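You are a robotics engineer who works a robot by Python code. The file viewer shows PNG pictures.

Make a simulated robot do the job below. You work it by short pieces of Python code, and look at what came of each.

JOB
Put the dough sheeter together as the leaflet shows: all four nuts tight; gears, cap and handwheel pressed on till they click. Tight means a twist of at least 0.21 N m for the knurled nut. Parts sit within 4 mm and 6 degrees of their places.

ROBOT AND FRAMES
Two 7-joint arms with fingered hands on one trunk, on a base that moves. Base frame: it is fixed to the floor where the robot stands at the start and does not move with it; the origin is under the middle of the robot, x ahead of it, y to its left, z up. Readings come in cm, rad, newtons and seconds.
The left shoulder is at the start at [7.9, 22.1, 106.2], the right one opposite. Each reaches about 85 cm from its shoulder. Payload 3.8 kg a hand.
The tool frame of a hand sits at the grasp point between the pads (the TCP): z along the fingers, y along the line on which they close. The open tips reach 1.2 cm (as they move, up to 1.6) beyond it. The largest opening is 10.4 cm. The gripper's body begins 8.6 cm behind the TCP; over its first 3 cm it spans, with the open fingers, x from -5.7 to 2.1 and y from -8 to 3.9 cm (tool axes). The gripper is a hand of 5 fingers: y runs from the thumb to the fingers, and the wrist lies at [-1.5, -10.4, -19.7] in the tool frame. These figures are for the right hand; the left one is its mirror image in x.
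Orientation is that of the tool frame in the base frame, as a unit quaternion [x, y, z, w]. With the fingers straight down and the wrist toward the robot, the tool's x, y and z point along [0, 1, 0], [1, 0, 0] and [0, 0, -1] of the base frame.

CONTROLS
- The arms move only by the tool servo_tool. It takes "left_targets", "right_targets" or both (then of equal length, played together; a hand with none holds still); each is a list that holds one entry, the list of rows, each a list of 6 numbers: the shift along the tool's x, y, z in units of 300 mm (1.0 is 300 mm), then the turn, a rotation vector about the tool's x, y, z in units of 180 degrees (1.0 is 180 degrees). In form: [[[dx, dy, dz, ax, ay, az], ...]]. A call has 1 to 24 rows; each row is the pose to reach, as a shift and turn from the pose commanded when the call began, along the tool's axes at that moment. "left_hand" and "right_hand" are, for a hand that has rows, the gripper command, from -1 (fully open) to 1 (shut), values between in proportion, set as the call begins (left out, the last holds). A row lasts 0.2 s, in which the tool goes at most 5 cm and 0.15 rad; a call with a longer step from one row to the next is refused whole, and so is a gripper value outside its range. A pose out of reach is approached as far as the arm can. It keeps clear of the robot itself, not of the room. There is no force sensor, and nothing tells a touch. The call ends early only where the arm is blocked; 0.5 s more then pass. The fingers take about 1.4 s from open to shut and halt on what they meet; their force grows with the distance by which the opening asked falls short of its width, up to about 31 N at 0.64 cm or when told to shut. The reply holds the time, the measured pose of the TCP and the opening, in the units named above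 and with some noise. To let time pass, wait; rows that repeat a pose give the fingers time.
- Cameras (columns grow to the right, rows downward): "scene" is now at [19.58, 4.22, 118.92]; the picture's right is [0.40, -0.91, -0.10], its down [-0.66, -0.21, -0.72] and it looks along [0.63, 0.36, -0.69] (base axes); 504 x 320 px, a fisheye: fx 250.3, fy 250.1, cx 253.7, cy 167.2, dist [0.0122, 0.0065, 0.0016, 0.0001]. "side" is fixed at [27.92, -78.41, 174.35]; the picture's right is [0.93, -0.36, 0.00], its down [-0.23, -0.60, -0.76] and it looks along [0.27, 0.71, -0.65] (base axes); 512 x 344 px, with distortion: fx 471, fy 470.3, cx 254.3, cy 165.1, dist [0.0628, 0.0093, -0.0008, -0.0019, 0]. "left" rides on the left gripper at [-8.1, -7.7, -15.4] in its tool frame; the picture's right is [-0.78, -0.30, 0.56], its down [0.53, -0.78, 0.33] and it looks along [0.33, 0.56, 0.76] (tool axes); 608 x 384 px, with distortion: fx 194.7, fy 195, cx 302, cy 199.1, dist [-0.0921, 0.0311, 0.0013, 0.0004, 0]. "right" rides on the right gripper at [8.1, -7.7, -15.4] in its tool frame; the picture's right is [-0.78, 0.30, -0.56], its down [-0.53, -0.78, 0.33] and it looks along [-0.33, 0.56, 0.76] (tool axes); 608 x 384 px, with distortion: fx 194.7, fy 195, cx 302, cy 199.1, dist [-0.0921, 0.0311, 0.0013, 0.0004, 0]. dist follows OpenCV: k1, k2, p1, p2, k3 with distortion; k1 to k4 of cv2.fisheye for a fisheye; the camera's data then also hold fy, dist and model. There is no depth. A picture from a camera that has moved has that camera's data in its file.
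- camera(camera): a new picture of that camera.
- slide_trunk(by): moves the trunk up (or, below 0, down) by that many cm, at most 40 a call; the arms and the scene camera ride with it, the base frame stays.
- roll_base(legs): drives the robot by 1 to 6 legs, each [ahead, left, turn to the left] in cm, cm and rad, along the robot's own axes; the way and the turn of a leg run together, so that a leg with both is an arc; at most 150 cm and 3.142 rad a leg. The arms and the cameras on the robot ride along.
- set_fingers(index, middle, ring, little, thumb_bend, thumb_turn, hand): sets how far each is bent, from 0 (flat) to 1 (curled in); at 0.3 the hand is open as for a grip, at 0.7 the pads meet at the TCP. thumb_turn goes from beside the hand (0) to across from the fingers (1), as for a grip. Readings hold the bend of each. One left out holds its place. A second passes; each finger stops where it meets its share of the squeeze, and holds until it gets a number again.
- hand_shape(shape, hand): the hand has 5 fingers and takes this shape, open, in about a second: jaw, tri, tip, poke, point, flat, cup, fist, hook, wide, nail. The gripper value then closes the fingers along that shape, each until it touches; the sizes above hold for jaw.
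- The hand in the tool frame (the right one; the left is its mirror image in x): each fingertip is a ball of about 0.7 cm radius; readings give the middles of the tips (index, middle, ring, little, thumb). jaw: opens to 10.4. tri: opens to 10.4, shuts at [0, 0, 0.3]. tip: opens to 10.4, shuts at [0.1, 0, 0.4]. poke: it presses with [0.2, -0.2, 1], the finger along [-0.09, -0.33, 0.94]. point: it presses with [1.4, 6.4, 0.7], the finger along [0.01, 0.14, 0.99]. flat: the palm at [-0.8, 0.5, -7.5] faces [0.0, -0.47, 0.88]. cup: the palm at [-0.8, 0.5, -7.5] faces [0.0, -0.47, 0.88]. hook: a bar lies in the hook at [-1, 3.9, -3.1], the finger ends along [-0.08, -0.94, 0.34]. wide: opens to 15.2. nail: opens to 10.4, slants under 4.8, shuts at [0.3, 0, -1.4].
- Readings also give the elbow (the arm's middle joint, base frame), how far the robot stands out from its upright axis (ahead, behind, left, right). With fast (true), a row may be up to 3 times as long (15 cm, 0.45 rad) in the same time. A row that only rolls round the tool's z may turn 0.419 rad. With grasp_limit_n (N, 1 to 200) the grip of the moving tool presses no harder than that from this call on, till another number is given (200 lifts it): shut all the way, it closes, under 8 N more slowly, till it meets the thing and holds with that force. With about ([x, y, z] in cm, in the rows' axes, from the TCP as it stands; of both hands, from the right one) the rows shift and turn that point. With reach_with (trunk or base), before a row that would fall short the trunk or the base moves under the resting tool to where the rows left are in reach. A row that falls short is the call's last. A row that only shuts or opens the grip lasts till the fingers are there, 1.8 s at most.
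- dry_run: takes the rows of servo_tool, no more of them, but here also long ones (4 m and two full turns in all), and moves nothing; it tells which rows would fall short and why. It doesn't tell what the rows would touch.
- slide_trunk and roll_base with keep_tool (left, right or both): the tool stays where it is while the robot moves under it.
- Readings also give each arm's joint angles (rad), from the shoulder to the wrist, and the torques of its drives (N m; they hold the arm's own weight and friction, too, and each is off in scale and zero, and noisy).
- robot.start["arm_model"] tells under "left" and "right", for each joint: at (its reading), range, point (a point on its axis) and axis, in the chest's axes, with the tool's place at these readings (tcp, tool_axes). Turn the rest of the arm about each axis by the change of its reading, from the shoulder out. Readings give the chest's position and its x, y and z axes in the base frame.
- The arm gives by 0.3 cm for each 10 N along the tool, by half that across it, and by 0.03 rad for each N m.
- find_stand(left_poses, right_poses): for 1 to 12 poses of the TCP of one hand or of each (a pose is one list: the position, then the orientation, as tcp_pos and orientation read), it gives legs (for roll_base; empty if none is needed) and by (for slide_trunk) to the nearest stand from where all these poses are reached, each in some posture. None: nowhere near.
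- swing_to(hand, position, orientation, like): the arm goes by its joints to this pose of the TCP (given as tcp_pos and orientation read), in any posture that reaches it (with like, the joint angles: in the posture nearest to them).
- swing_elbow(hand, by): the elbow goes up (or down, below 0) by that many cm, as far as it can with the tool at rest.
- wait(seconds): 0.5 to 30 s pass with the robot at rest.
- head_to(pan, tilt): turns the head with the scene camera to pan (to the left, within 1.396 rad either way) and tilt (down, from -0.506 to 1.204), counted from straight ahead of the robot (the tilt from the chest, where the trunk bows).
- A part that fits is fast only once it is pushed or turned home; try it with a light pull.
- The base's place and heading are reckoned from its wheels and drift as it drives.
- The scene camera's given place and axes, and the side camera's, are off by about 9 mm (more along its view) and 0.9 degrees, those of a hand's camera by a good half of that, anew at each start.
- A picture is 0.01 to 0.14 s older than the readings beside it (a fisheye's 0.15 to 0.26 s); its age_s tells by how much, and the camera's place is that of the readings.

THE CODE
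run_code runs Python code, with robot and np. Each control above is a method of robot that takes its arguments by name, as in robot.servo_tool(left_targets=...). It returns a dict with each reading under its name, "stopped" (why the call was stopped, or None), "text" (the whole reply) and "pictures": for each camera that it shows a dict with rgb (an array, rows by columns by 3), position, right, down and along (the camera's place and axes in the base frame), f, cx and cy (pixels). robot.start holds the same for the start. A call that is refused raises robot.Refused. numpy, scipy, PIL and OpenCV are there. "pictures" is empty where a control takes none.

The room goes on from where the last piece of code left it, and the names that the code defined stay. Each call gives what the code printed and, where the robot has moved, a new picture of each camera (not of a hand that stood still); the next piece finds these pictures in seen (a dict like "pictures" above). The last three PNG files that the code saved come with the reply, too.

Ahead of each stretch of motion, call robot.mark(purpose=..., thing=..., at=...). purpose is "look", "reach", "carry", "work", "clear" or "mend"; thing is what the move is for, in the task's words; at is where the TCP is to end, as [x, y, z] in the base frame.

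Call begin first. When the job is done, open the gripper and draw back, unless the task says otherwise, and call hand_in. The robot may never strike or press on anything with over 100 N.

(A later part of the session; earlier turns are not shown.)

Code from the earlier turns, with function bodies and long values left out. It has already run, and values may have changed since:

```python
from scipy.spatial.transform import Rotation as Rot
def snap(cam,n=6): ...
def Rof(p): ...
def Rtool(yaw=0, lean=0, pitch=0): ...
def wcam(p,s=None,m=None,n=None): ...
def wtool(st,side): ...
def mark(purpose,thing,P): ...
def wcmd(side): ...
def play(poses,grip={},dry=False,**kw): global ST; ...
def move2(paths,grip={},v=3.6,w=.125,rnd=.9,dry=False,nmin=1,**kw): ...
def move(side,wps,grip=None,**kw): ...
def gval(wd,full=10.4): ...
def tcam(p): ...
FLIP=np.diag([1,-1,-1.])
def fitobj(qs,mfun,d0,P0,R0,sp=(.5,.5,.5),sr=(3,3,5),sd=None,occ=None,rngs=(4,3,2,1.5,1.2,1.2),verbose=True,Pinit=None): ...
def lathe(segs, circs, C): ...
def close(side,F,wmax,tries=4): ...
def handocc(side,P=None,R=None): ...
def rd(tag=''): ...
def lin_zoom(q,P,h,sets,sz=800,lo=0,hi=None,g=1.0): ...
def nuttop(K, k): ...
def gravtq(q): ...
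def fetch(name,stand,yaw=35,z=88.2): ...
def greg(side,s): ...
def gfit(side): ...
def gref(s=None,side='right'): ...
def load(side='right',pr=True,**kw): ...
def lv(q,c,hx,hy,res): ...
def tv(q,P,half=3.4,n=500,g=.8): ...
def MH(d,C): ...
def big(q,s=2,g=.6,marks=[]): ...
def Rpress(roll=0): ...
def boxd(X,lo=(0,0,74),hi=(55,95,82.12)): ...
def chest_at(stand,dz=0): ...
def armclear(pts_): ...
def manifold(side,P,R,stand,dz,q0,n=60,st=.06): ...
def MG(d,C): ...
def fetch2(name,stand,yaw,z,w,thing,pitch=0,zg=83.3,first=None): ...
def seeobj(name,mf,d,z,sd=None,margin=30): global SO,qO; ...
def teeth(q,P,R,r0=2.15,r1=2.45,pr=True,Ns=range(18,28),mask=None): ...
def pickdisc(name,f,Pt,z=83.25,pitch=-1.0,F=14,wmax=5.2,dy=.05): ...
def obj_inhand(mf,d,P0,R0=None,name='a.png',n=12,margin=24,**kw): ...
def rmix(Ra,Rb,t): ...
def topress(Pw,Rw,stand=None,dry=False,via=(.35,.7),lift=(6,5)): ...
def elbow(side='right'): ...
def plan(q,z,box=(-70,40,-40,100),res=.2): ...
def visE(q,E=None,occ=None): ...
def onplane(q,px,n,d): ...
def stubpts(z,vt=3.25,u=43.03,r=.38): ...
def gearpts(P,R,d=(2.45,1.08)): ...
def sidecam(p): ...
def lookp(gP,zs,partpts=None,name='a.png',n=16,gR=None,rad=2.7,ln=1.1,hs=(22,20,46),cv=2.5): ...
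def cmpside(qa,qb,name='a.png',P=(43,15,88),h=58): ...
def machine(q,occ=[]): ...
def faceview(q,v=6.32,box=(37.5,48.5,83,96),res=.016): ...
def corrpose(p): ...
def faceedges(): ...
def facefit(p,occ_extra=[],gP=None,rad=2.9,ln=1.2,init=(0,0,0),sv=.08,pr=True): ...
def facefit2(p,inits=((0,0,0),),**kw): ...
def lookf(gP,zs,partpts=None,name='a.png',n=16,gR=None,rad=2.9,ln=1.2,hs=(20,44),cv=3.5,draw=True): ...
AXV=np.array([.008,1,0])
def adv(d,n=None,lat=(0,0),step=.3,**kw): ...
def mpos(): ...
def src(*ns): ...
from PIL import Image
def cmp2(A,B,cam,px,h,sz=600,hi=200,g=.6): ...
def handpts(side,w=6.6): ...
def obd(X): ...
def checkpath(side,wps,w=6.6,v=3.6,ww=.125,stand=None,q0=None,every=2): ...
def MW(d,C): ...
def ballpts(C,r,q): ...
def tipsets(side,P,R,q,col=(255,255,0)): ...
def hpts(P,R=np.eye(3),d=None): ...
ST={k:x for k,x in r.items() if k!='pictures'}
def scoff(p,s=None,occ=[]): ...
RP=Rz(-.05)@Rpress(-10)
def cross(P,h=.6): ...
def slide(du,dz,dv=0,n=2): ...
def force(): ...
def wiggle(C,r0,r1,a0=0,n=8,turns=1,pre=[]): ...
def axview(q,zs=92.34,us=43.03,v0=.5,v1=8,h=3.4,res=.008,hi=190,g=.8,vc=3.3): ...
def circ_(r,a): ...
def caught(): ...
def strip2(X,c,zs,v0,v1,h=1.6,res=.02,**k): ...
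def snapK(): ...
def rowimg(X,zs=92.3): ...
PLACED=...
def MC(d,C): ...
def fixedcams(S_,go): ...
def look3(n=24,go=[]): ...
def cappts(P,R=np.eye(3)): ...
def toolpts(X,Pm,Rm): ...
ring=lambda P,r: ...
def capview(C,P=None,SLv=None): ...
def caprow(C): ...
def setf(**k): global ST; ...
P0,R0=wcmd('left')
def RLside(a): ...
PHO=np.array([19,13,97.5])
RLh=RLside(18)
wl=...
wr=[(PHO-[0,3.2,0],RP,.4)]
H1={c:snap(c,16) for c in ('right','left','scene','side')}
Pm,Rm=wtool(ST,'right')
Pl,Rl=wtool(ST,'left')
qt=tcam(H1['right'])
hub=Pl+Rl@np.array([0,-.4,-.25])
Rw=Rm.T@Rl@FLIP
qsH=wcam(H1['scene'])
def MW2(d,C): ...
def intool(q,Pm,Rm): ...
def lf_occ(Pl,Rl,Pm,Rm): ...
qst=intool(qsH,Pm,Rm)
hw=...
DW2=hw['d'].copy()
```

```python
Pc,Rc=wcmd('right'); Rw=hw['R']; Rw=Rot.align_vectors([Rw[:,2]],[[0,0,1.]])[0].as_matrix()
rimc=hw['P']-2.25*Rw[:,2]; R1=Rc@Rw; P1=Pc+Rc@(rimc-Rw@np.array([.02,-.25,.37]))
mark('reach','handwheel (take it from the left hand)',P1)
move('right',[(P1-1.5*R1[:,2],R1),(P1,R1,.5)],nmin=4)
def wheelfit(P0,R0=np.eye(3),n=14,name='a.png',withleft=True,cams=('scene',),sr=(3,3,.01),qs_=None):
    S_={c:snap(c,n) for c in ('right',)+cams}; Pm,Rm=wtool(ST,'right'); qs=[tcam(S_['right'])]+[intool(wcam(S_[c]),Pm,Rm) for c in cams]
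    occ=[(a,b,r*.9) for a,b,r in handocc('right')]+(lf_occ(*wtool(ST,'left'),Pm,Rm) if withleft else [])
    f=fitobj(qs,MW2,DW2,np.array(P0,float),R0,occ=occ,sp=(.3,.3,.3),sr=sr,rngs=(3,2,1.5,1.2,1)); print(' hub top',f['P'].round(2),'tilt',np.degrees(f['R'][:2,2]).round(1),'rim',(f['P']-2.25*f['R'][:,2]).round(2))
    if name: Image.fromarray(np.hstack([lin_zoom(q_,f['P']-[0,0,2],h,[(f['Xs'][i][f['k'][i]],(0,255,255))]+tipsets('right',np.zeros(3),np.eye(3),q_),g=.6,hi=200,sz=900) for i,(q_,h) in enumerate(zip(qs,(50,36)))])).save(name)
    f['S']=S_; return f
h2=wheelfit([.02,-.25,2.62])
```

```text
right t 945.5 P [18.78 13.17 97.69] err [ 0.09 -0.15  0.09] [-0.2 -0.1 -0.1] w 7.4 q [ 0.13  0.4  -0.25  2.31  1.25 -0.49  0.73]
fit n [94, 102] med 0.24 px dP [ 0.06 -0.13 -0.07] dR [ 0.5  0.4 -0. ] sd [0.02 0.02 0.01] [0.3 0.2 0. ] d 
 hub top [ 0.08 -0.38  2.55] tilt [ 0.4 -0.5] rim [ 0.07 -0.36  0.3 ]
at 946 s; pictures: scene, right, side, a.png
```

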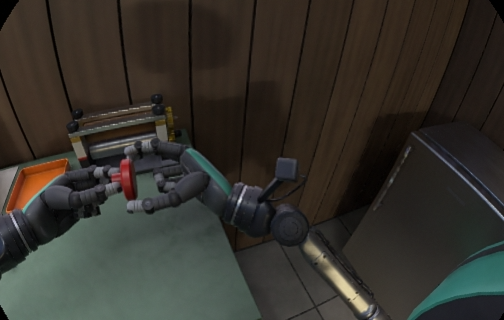

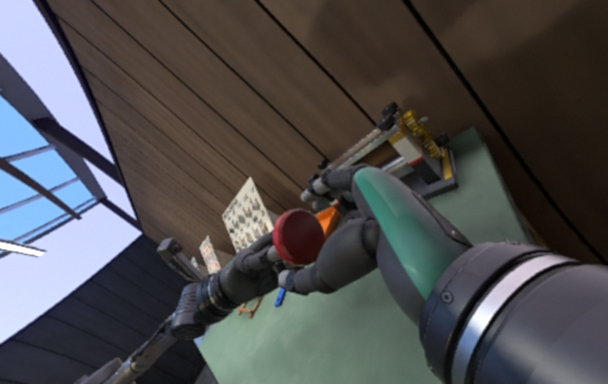

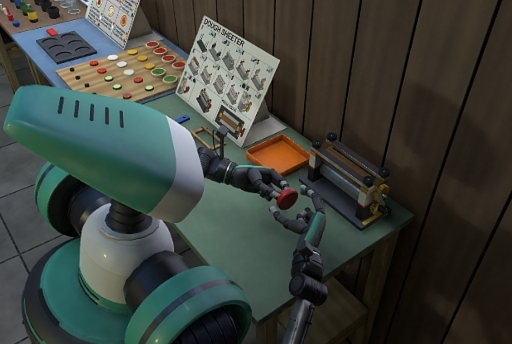

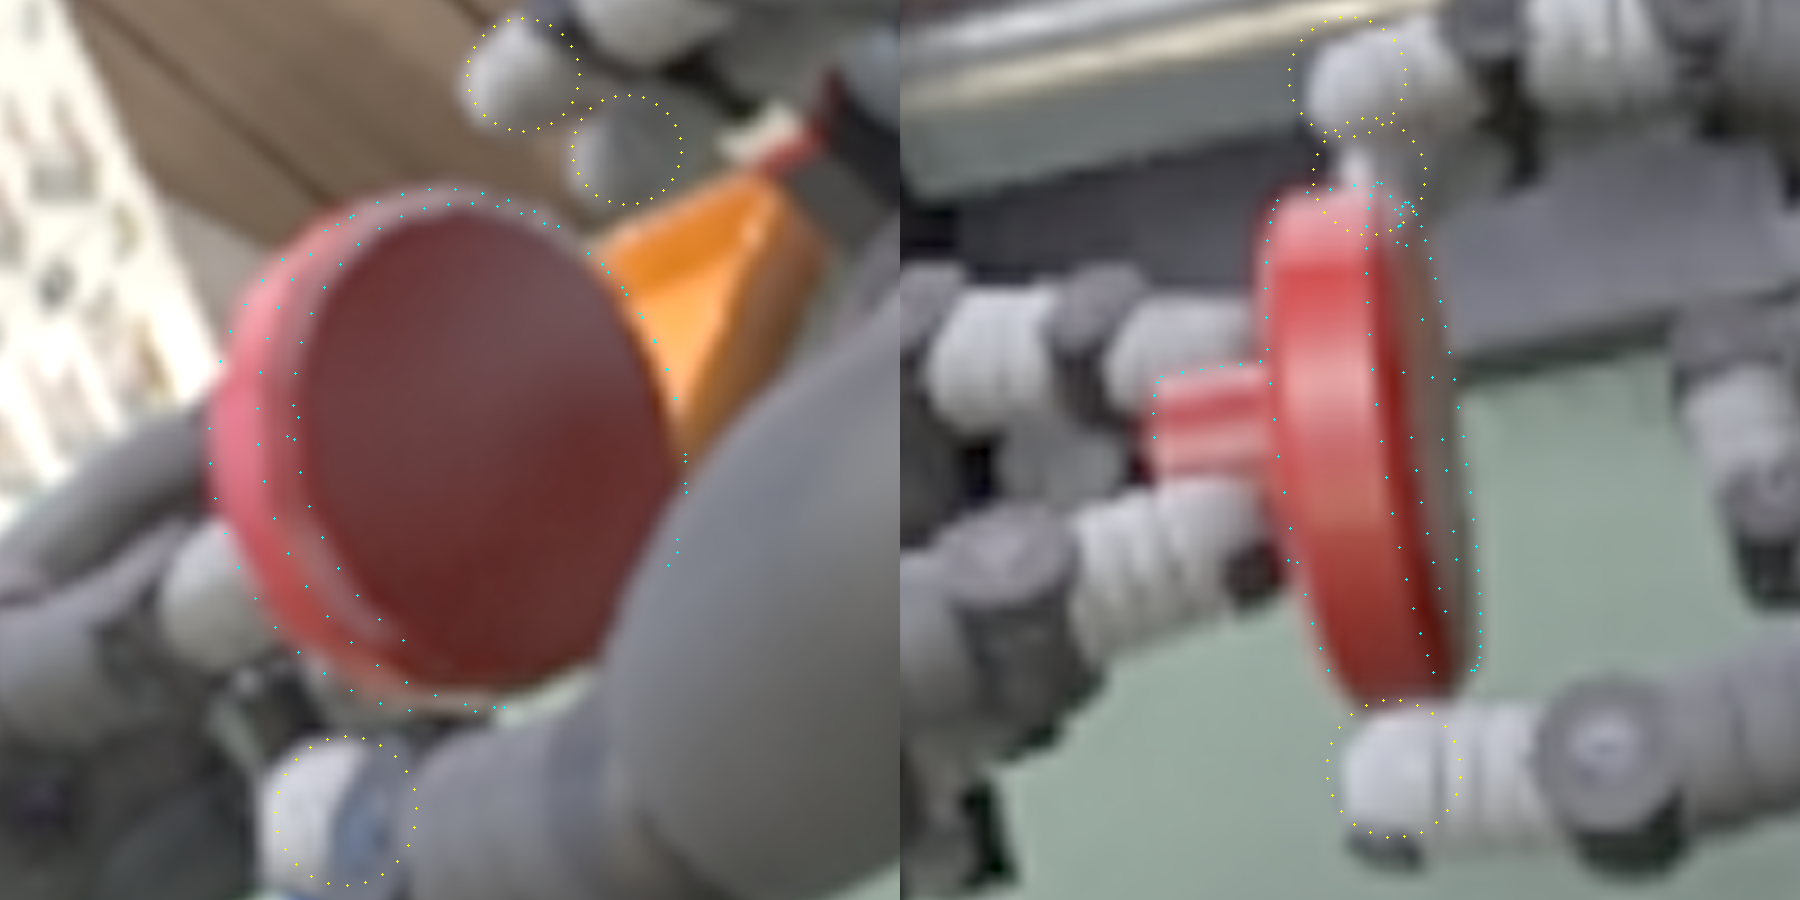

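```python
close('right',14,5.8); rd(); print(ST['left_fingertips'])
h3=wheelfit(h2['P'])
```

```text
right t 947.2 P [18.75 13.15 97.65] err [ 0.06 -0.16  0.05] [-0.2 -0.2  0. ] w 5.0 q [ 0.12  0.4  -0.25  2.31  1.25 -0.49  0.73]
[[0.82, 3.1, 0.31], [-0.87, 3.15, 0.36], [-2.49, -0.71, -5.99], [-3.63, -0.87, -6.62], [0.07, -3.49, 0.29]]
 947.2 y  -2 z97.60 e[ 0.05  0.08 -0.16] w5.00 (0.82 3.10 0.31) (-0.87 3.15 0.36) (0.07 -3.49 0.29) [8.74, 1.48, 4.23, 5.42, 0.51, 0.86, -0.12]
[[-0.98, 0.76, 0.44], [0.74, 0.69, 0.25], [2.51, -0.48, -6.62], [3.7, -0.53, -7.06], [0.0, -1.97, 0.3]]
fit n [78, 81] med 0.22 px dP [-0.05  0.08  0.02] dR [ 0.2  0.5 -0. ] sd [0.02 0.02 0.01] [0.3 0.3 0. ] d 
 hub top [ 0.03 -0.3   2.57] tilt [ 0.5 -0.2] rim [ 0.01 -0.29  0.32]
at 947 s; pictures: scene, right, side, a.png
```

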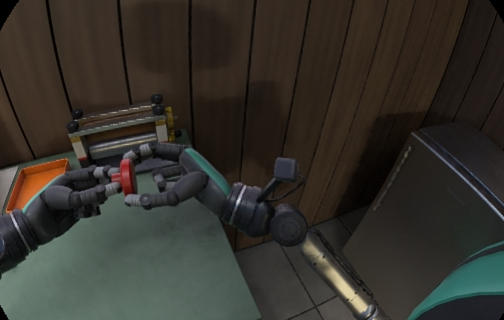

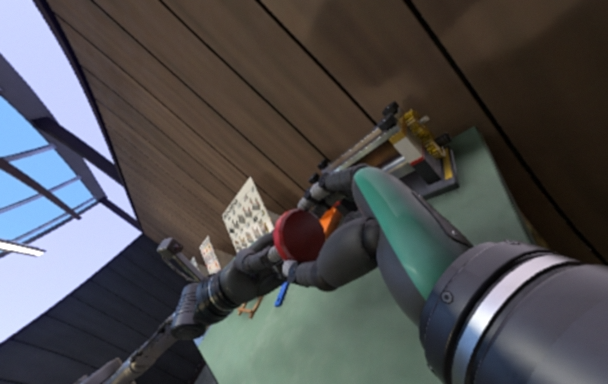

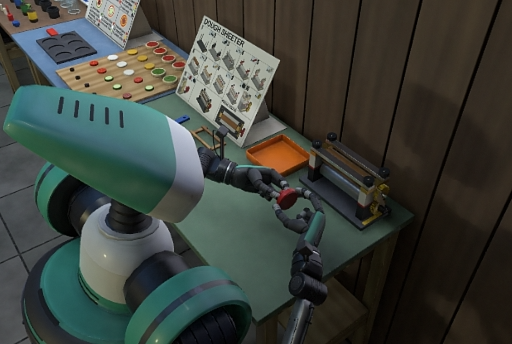

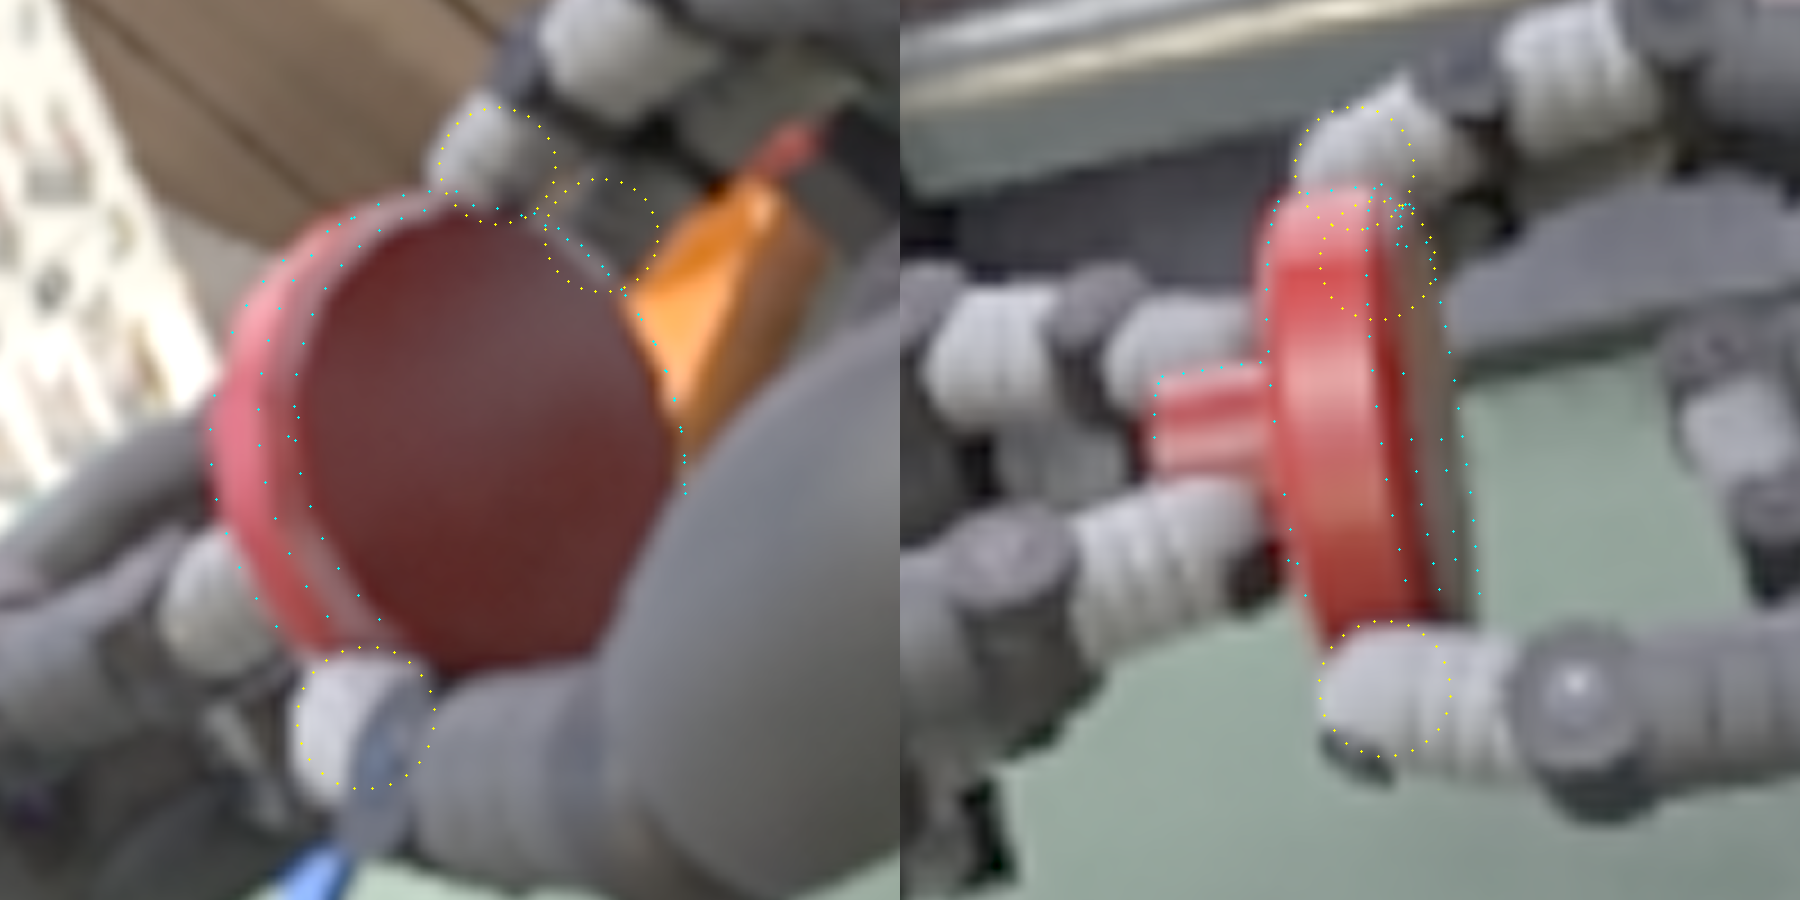

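```python
Pl0,Rl0=wcmd('left'); mark('clear','handwheel (left hand lets go)',Pl0+[0,6,0])
play({'left':[(Pl0+[0,d,0],Rl0) for d in (0,0,.1,.5,1.4,3,5,6.5)]},{'left':gval(3.8)},grasp_limit_n=200); rd()
h4=wheelfit(h3['P'],withleft=False,n=24)
```

```text
left t 950.5 P [19.02 21.98 97.54] err [ 0.02 -0.22  0.04] [0.2 0.2 0.3] w 3.78 q [ 0.82  1.46 -0.85  2.32  2.39 -0.15  0.74]
 950.5 y  -2 z97.60 e[ 0.04  0.11 -0.17] w4.97 (0.82 3.10 0.31) (-0.95 3.00 0.37) (0.14 -3.46 0.29) [8.02, 1.34, 4.01, 5.87, 0.42, 0.91, -0.04]
fit n [73, 91] med 0.20 px dP [ 0.02 -0.04  0.01] dR [ 0.   0.2 -0. ] sd [0.02 0.02 0.01] [0.3 0.3 0. ] d 
 hub top [ 0.05 -0.35  2.58] tilt [ 0.2 -0. ] rim [ 0.04 -0.35  0.33]
at 951 s; pictures: scene, left, side, a.png
```

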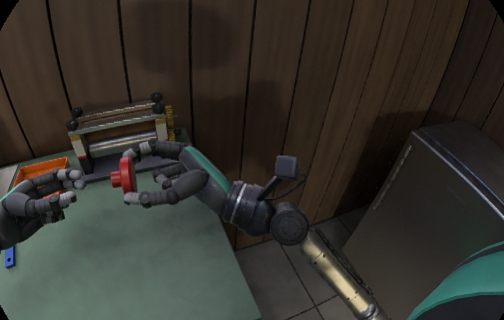

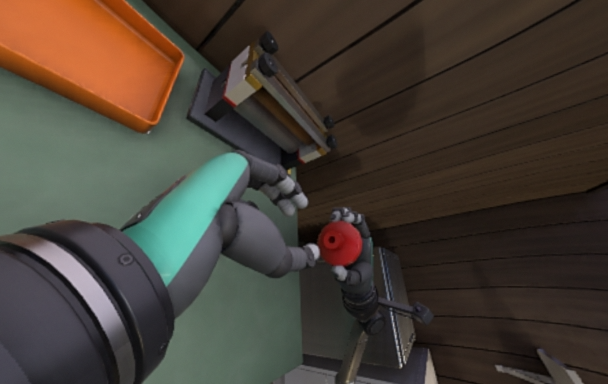

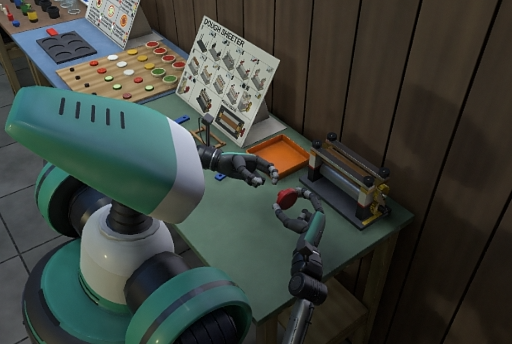

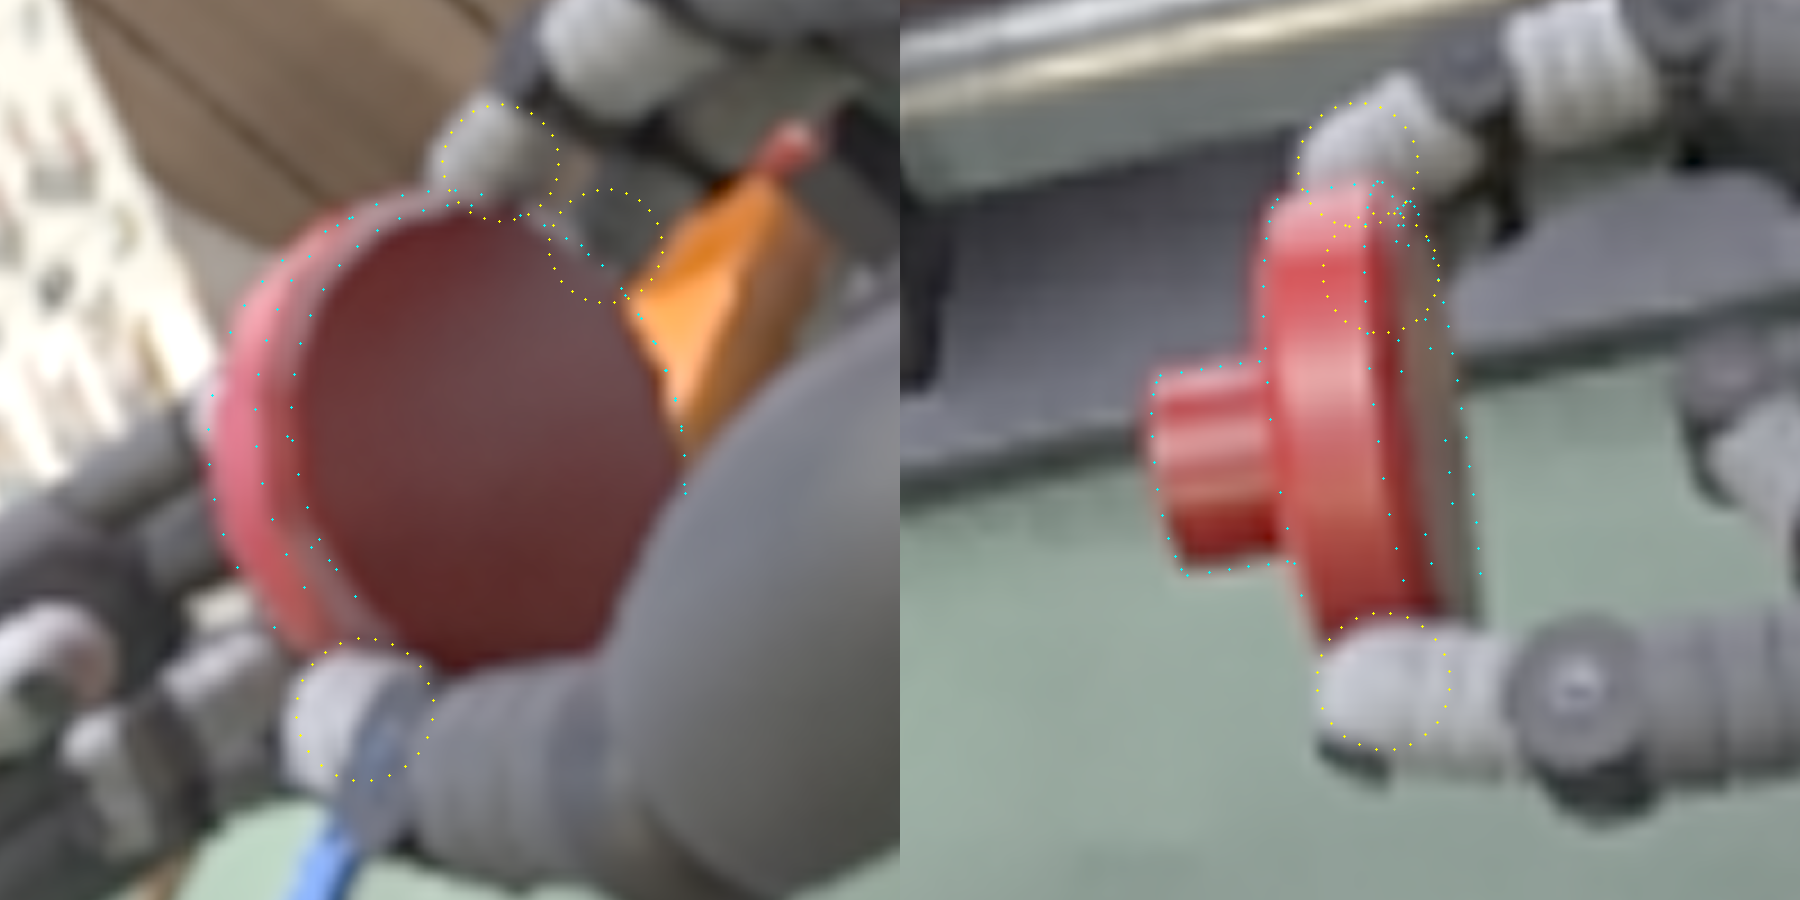

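```python
HIN=h4['P'].copy(); P0,R0=wcmd('right'); Pl0,Rl0=wcmd('left')
PLACED.append((np.array([43.05,3.0,87.65]),np.array([43.05,4.7,87.65]),1.0))
wr=[(np.array([25,3,97.]),rmix(R0,RP,.5)),(np.array([37,-5,94.]),RP),(np.array([43.06,-5,92.23]),RP)]
wl=[(np.array([17,31,99.]),rmix(Rl0,Rtool(-25),.25),.8),(np.array([14,39,101.]),rmix(Rl0,Rtool(-25),.7),.9)]
checkpath('right',wr,w=5,every=3); checkpath('left',wl,w=3.8,every=4); r=move2({'left':wl,'right':wr},dry=True)
if 'every row is in reach' in r['text']:
    mark('carry','handwheel',[43.1,2.2,92.23]); move2({'left':wl,'right':wr}); elbow(); rd()
```

```text
0 [19.2 12.5 97.6] table 7.6 arm 7.6 elbow [-18. -22.  81.] err 0.0 mg 0.22
3 [23.8  5.2 97.1] mach 7.8 arm 12.5 elbow [-16. -21.  81.] err 0.0 mg 0.40
6 [31.5 -1.3 95.4] shafts 5.2 arm 13.1 elbow [-10. -18.  81.] err 0.0 mg 0.70
9 [40.2 -4.9 93.1] shafts 6.9 arm 9.8 elbow [ -2. -17.  85.] err 0.0 mg 0.65
11 [43.1 -5.  92.2] wall 4.2 arm 9.5 elbow [  1. -16.  87.] err 0.0 mg 0.63
0 [18.9 22.7 97.6] table 8.8 arm 12.1 elbow [-18.  62.  98.] err 0.0 mg 0.20
4 [17.3 29.6 98.8] table 11.3 arm 11.6 elbow [-18.  57.  89.] err 0.0 mg 0.26
8 [15.6 34.8 99.9] table 14.5 arm 15.6 elbow [-18.  62.  96.] err 0.0 mg 0.31
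12 [ 14.1  38.7 100.9] table 17.2 arm 19.7 elbow [-19.  63. 101.] err 0.0 mg 0.31
13 [ 14.  39. 101.] table 17.3 arm 20.0 elbow [-19.  63. 102.] err 0.0 mg 0.30
every row is in reach
left fingertips at the last pose, as now bent (base frame): [[55.1, 17.1, 101.0], [55.0, 18.7, 100.2], [51.6, 22.7, 104.8], [51.4, 24.0, 104.9], [49.7, 17.7, 100.8]]
right fingertips at the last pose, as now bent (base frame): [[95.6, -14.7, 93.6], [95.9, -14.6, 91.9], [94.9, -22.2, 89.7], [95.2, -22.7, 88.5], [89.6, -16.6, 91.7]]
left t 953.8 P [ 14.12  39.04 100.98] err [ 0.12  0.04 -0.02] [-0.1  0.3  0.2] w 3.78 q [ 0.85  1.98 -0.45  2.2   2.35 -0.85  0.15]
right t 953.8 P [43.23 -5.19 92.1 ] err [ 0.17 -0.19 -0.13] [-0.   0.1  0.1] w 4.87 q [ 0.9   0.36 -0.04  0.98  1.94 -1.07 -0.08]
elbow [  0.6 -19.4  88.2] wrist [ 33.1 -24.9  88.9] clear 12.8 chest [-23.3  12.4 108.6] [ 0.9   0.36 -0.04  0.98  1.94 -1.07 -0.08]
 953.8 y  -0 z92.23 e[-0.16  0.14 -0.19] w4.87 (0.82 3.10 0.31) (-0.98 3.08 0.41) (-0.02 -3.49 0.34) [18.37, 4.36, 4.38, 6.34, 1.2, 0.08, -0.03]
at 954 s; pictures: scene, right, left, side
```

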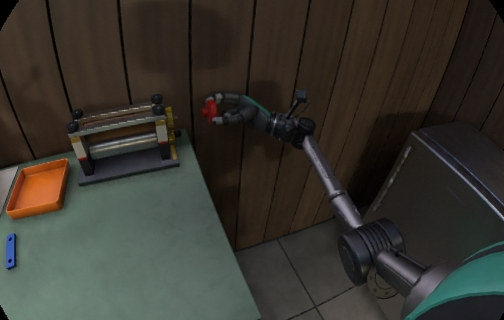

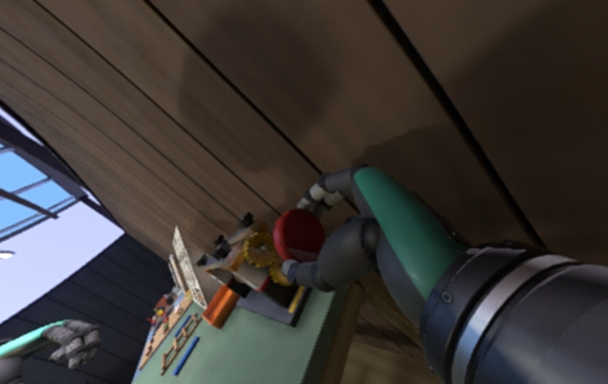

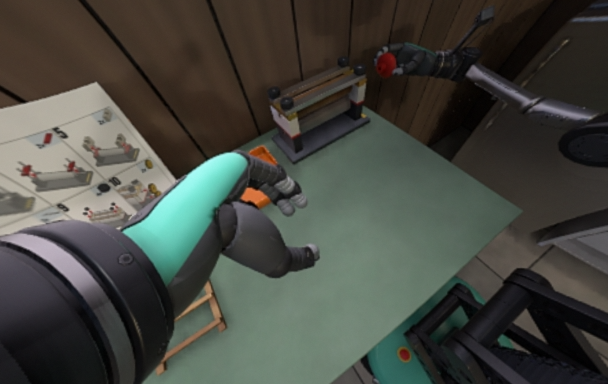

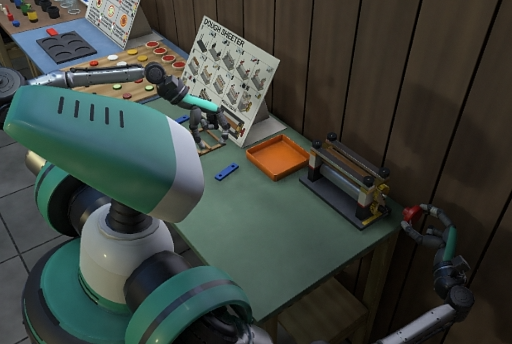

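```python
def look4(n=24):
    Pm,Rm=wtool(ST,'right'); hb=Pm+Rm@HIN+[.4,0,0]
    return look3(n,go=[(hb,hb-[0,3,0],3.0)])
W1=look4(30); Pm,Rm=W1['PR']; qt=W1['qt']
occT=[(a_,b_,r*.9) for a_,b_,r in handocc('right')]
hh_=fitobj([qt],MW2,DW2,HIN,np.eye(3),occ=occT,sp=(.15,.15,.03),sr=(.7,.7,.01),rngs=(2,1.5,1.2,1)); print('in hand',hh_['P'].round(2),np.degrees(hh_['R'][:2,2]).round(1))
SU=np.array([42.78,3.1,92.22]); SL=np.array([42.78,3.4,87.6])
def wpts(P,R=np.eye(3)):
    a=np.radians(np.arange(0,360,8)); return np.vstack([P+np.c_[r*np.cos(a),r*np.sin(a),np.full(len(a),h)]@R.T for r,h in ((DW2[2],-DW2[3]),(DW2[6],-DW2[5]))])
def hubview(C,v0=-6.5,res=.008):
    Pm,Rm=C['PR']; qt=C['qt']; print('hub',(Pm+Rm@HIN).round(2),'shaft',SU)
    g=gearpts(toolpts(SU+[0,1.3,0],Pm,Rm)[0],np.eye(3),(2.4,0))
    sets=[(wpts(HIN),(0,255,255)),(toolpts(ring(SU,.38),Pm,Rm),(255,0,255)),(g,(0,255,0))]
    Image.fromarray(np.hstack([lin_zoom(qt,toolpts(SU+[0,-1,0],Pm,Rm)[0],40,sets,sz=900,g=.6,hi=150),lin_zoom(qt,toolpts(SU,Pm,Rm)[0],16,sets,sz=900,g=.6,hi=150)])).save('a.png')
    Image.fromarray(np.vstack([axview(C[c],zs=92.3,v0=v0,v1=6.5,vc=3.3,h=3.2,g=.7,hi=190,res=res)[0] for c in ('qs','qd')])).save('b.png')
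hubview(W1)
```

```text
fit n [70] med 0.23 px dP [-0.06  0.05  0.01] dR [ 0.2  0.4 -0. ] sd [0.03 0.03 0.03] [0.5 0.5 0. ] d 
in hand [-0.   -0.3   2.59] [ 0.4 -0.2]
hub [42.87 -2.6  92.09] shaft [42.78  3.1  92.22]
at 954 s; pictures: a.png, b.png
```

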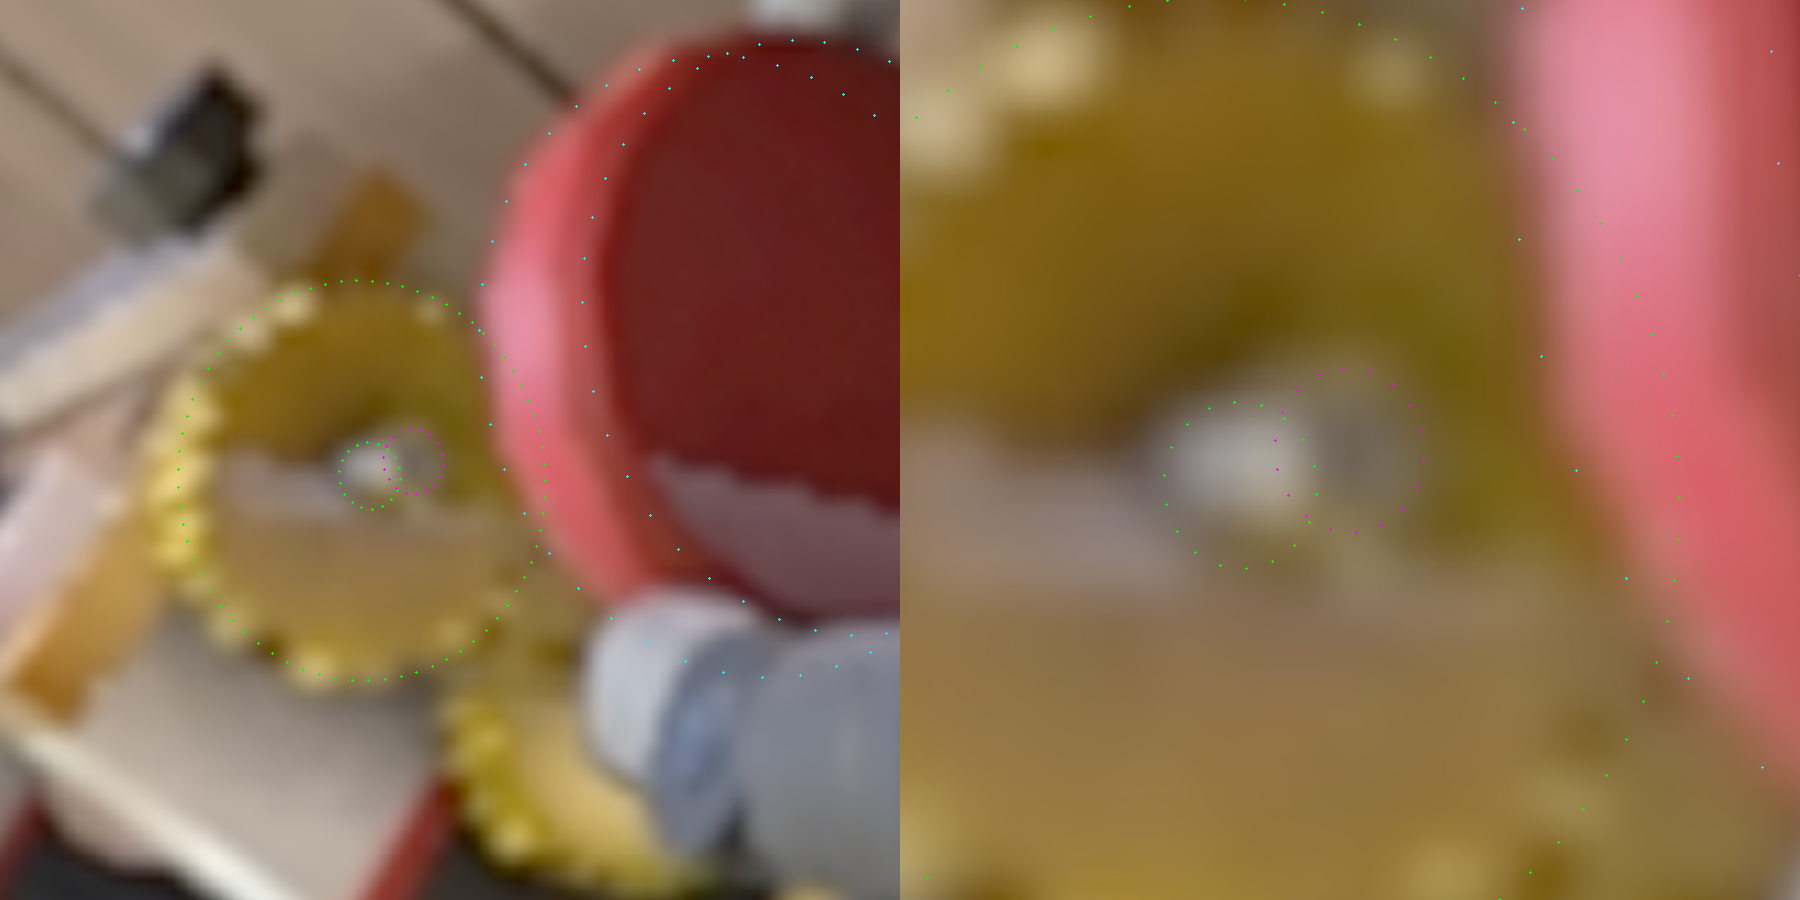

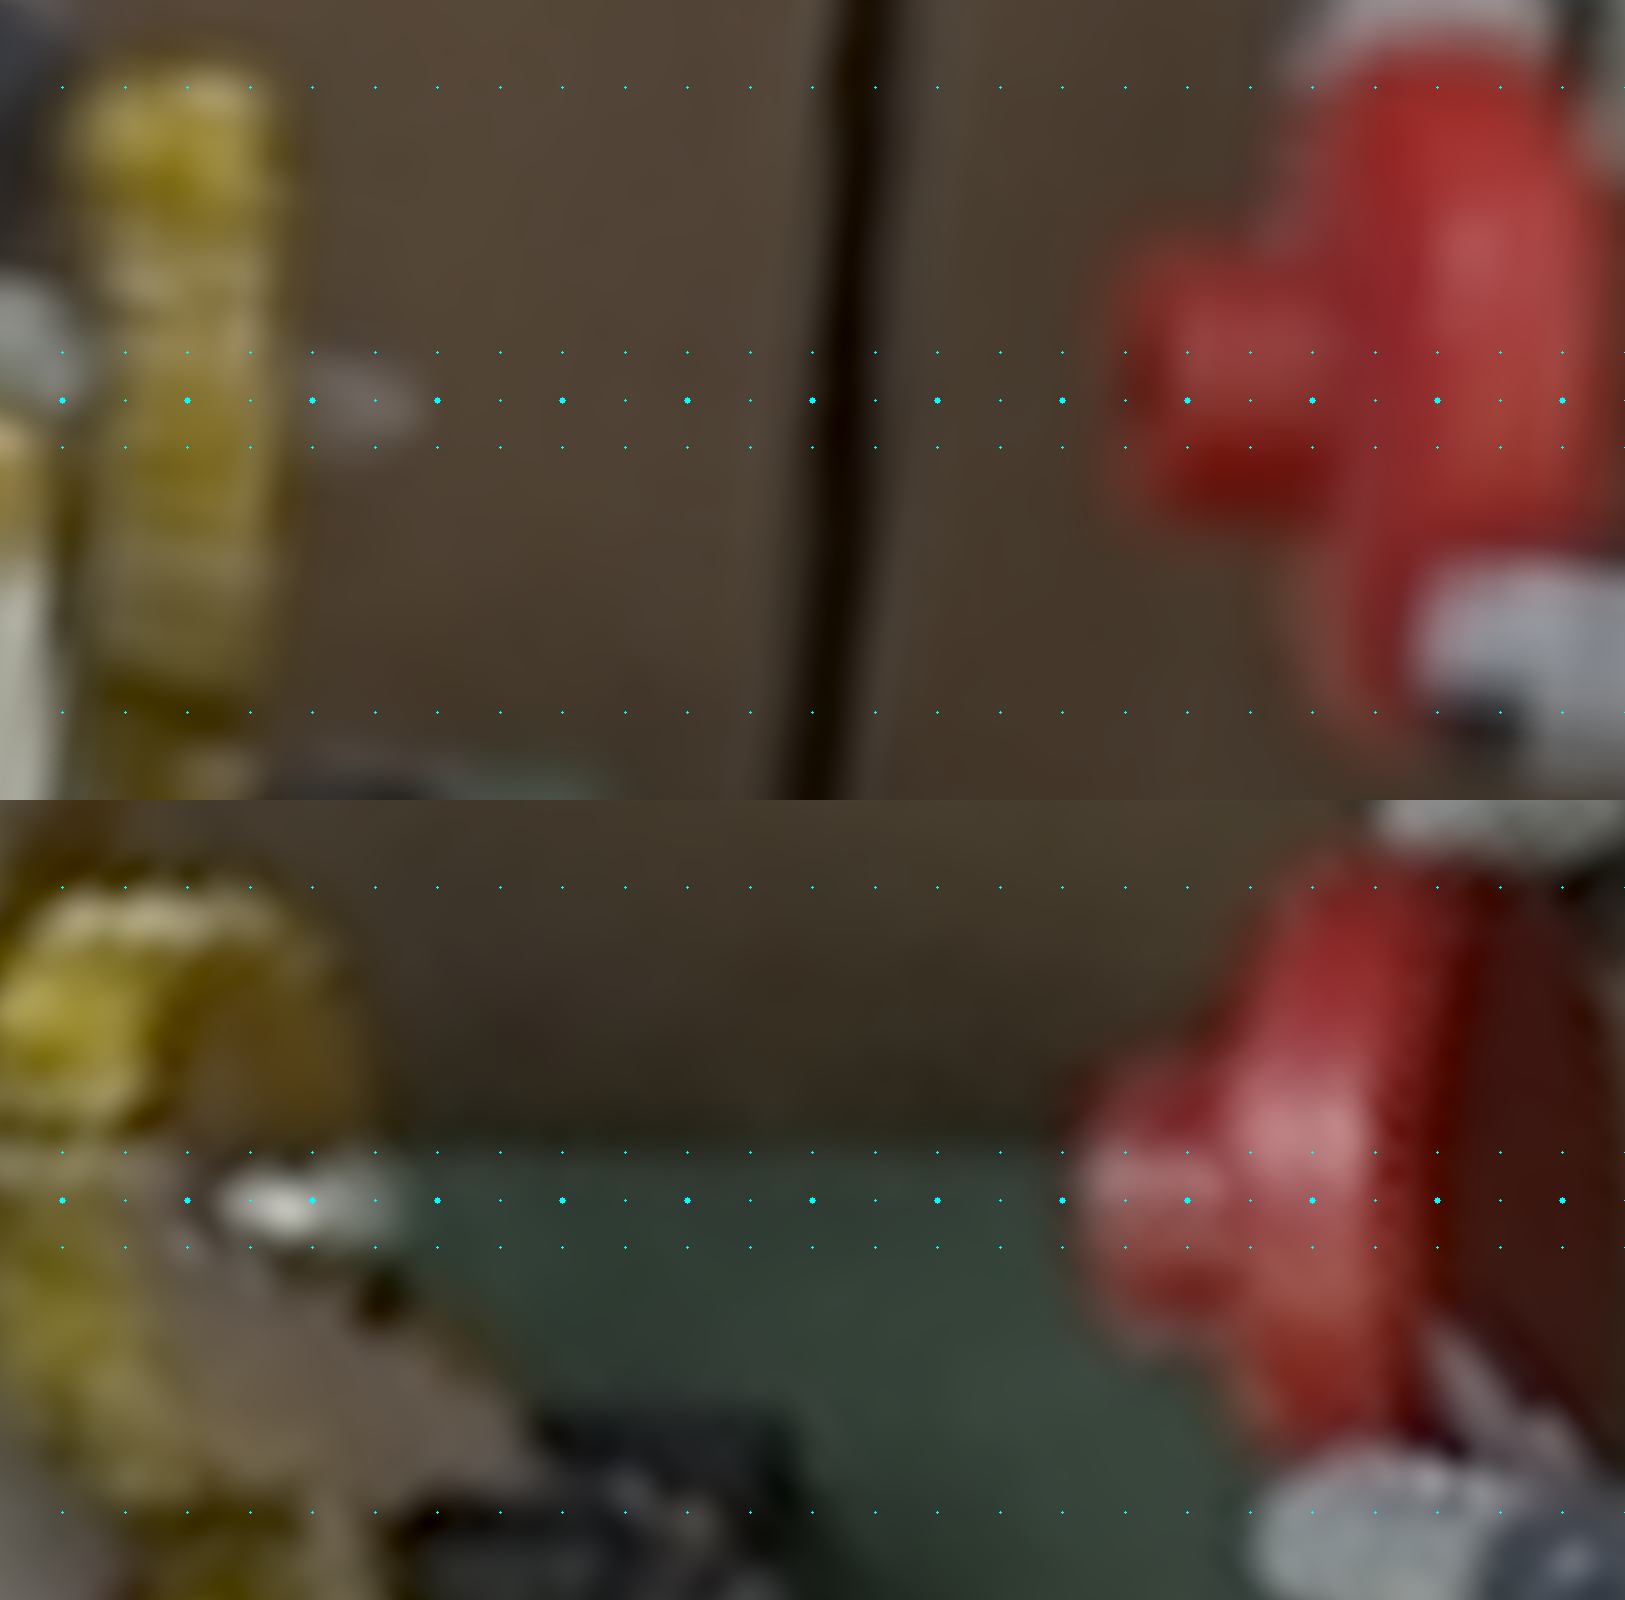

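```python
HIN=np.array([.02,-.32,2.58])
P0,R0=wcmd('right'); move('right',[(P0+AXV*5.15+[-.12,0,-.05],R0,.5)]); tq0=rd()
W2=look4(30); hubview(W2,v0=-1.5,res=.007)
hh_=fitobj([W2['qt']],MW2,DW2,HIN,np.eye(3),occ=occT,sp=(.15,.15,.03),sr=(.7,.7,.01),rngs=(2,1.5,1.2,1)); print('in hand',hh_['P'].round(2),np.degrees(hh_['R'][:2,2]).round(1))
```

```text
right t 955.3 P [43.06 -0.01 92.22] err [ 0.08 -0.16  0.04] [ 0.1  0.1 -0.1] w 4.87 q [ 0.86  0.29 -0.09  1.09  1.88 -0.96 -0.03]
 955.3 y  -0 z92.18 e[ 0.03  0.08 -0.16] w4.87 (0.82 3.10 0.31) (-0.98 3.08 0.41) (-0.02 -3.49 0.34) [17.82, 3.11, 4.17, 6.36, 1.15, 0.14, -0.07]
hub [42.75  2.57 92.19] shaft [42.78  3.1  92.22]
fit n [65] med 0.26 px dP [-0.02  0.05  0.01] dR [ 0.   0.2 -0. ] sd [0.03 0.03 0.03] [0.5 0.5 0. ] d 
in hand [-0.   -0.27  2.59] [ 0.2 -0. ]
at 955 s; pictures: scene, right, side, a.png, b.png
```

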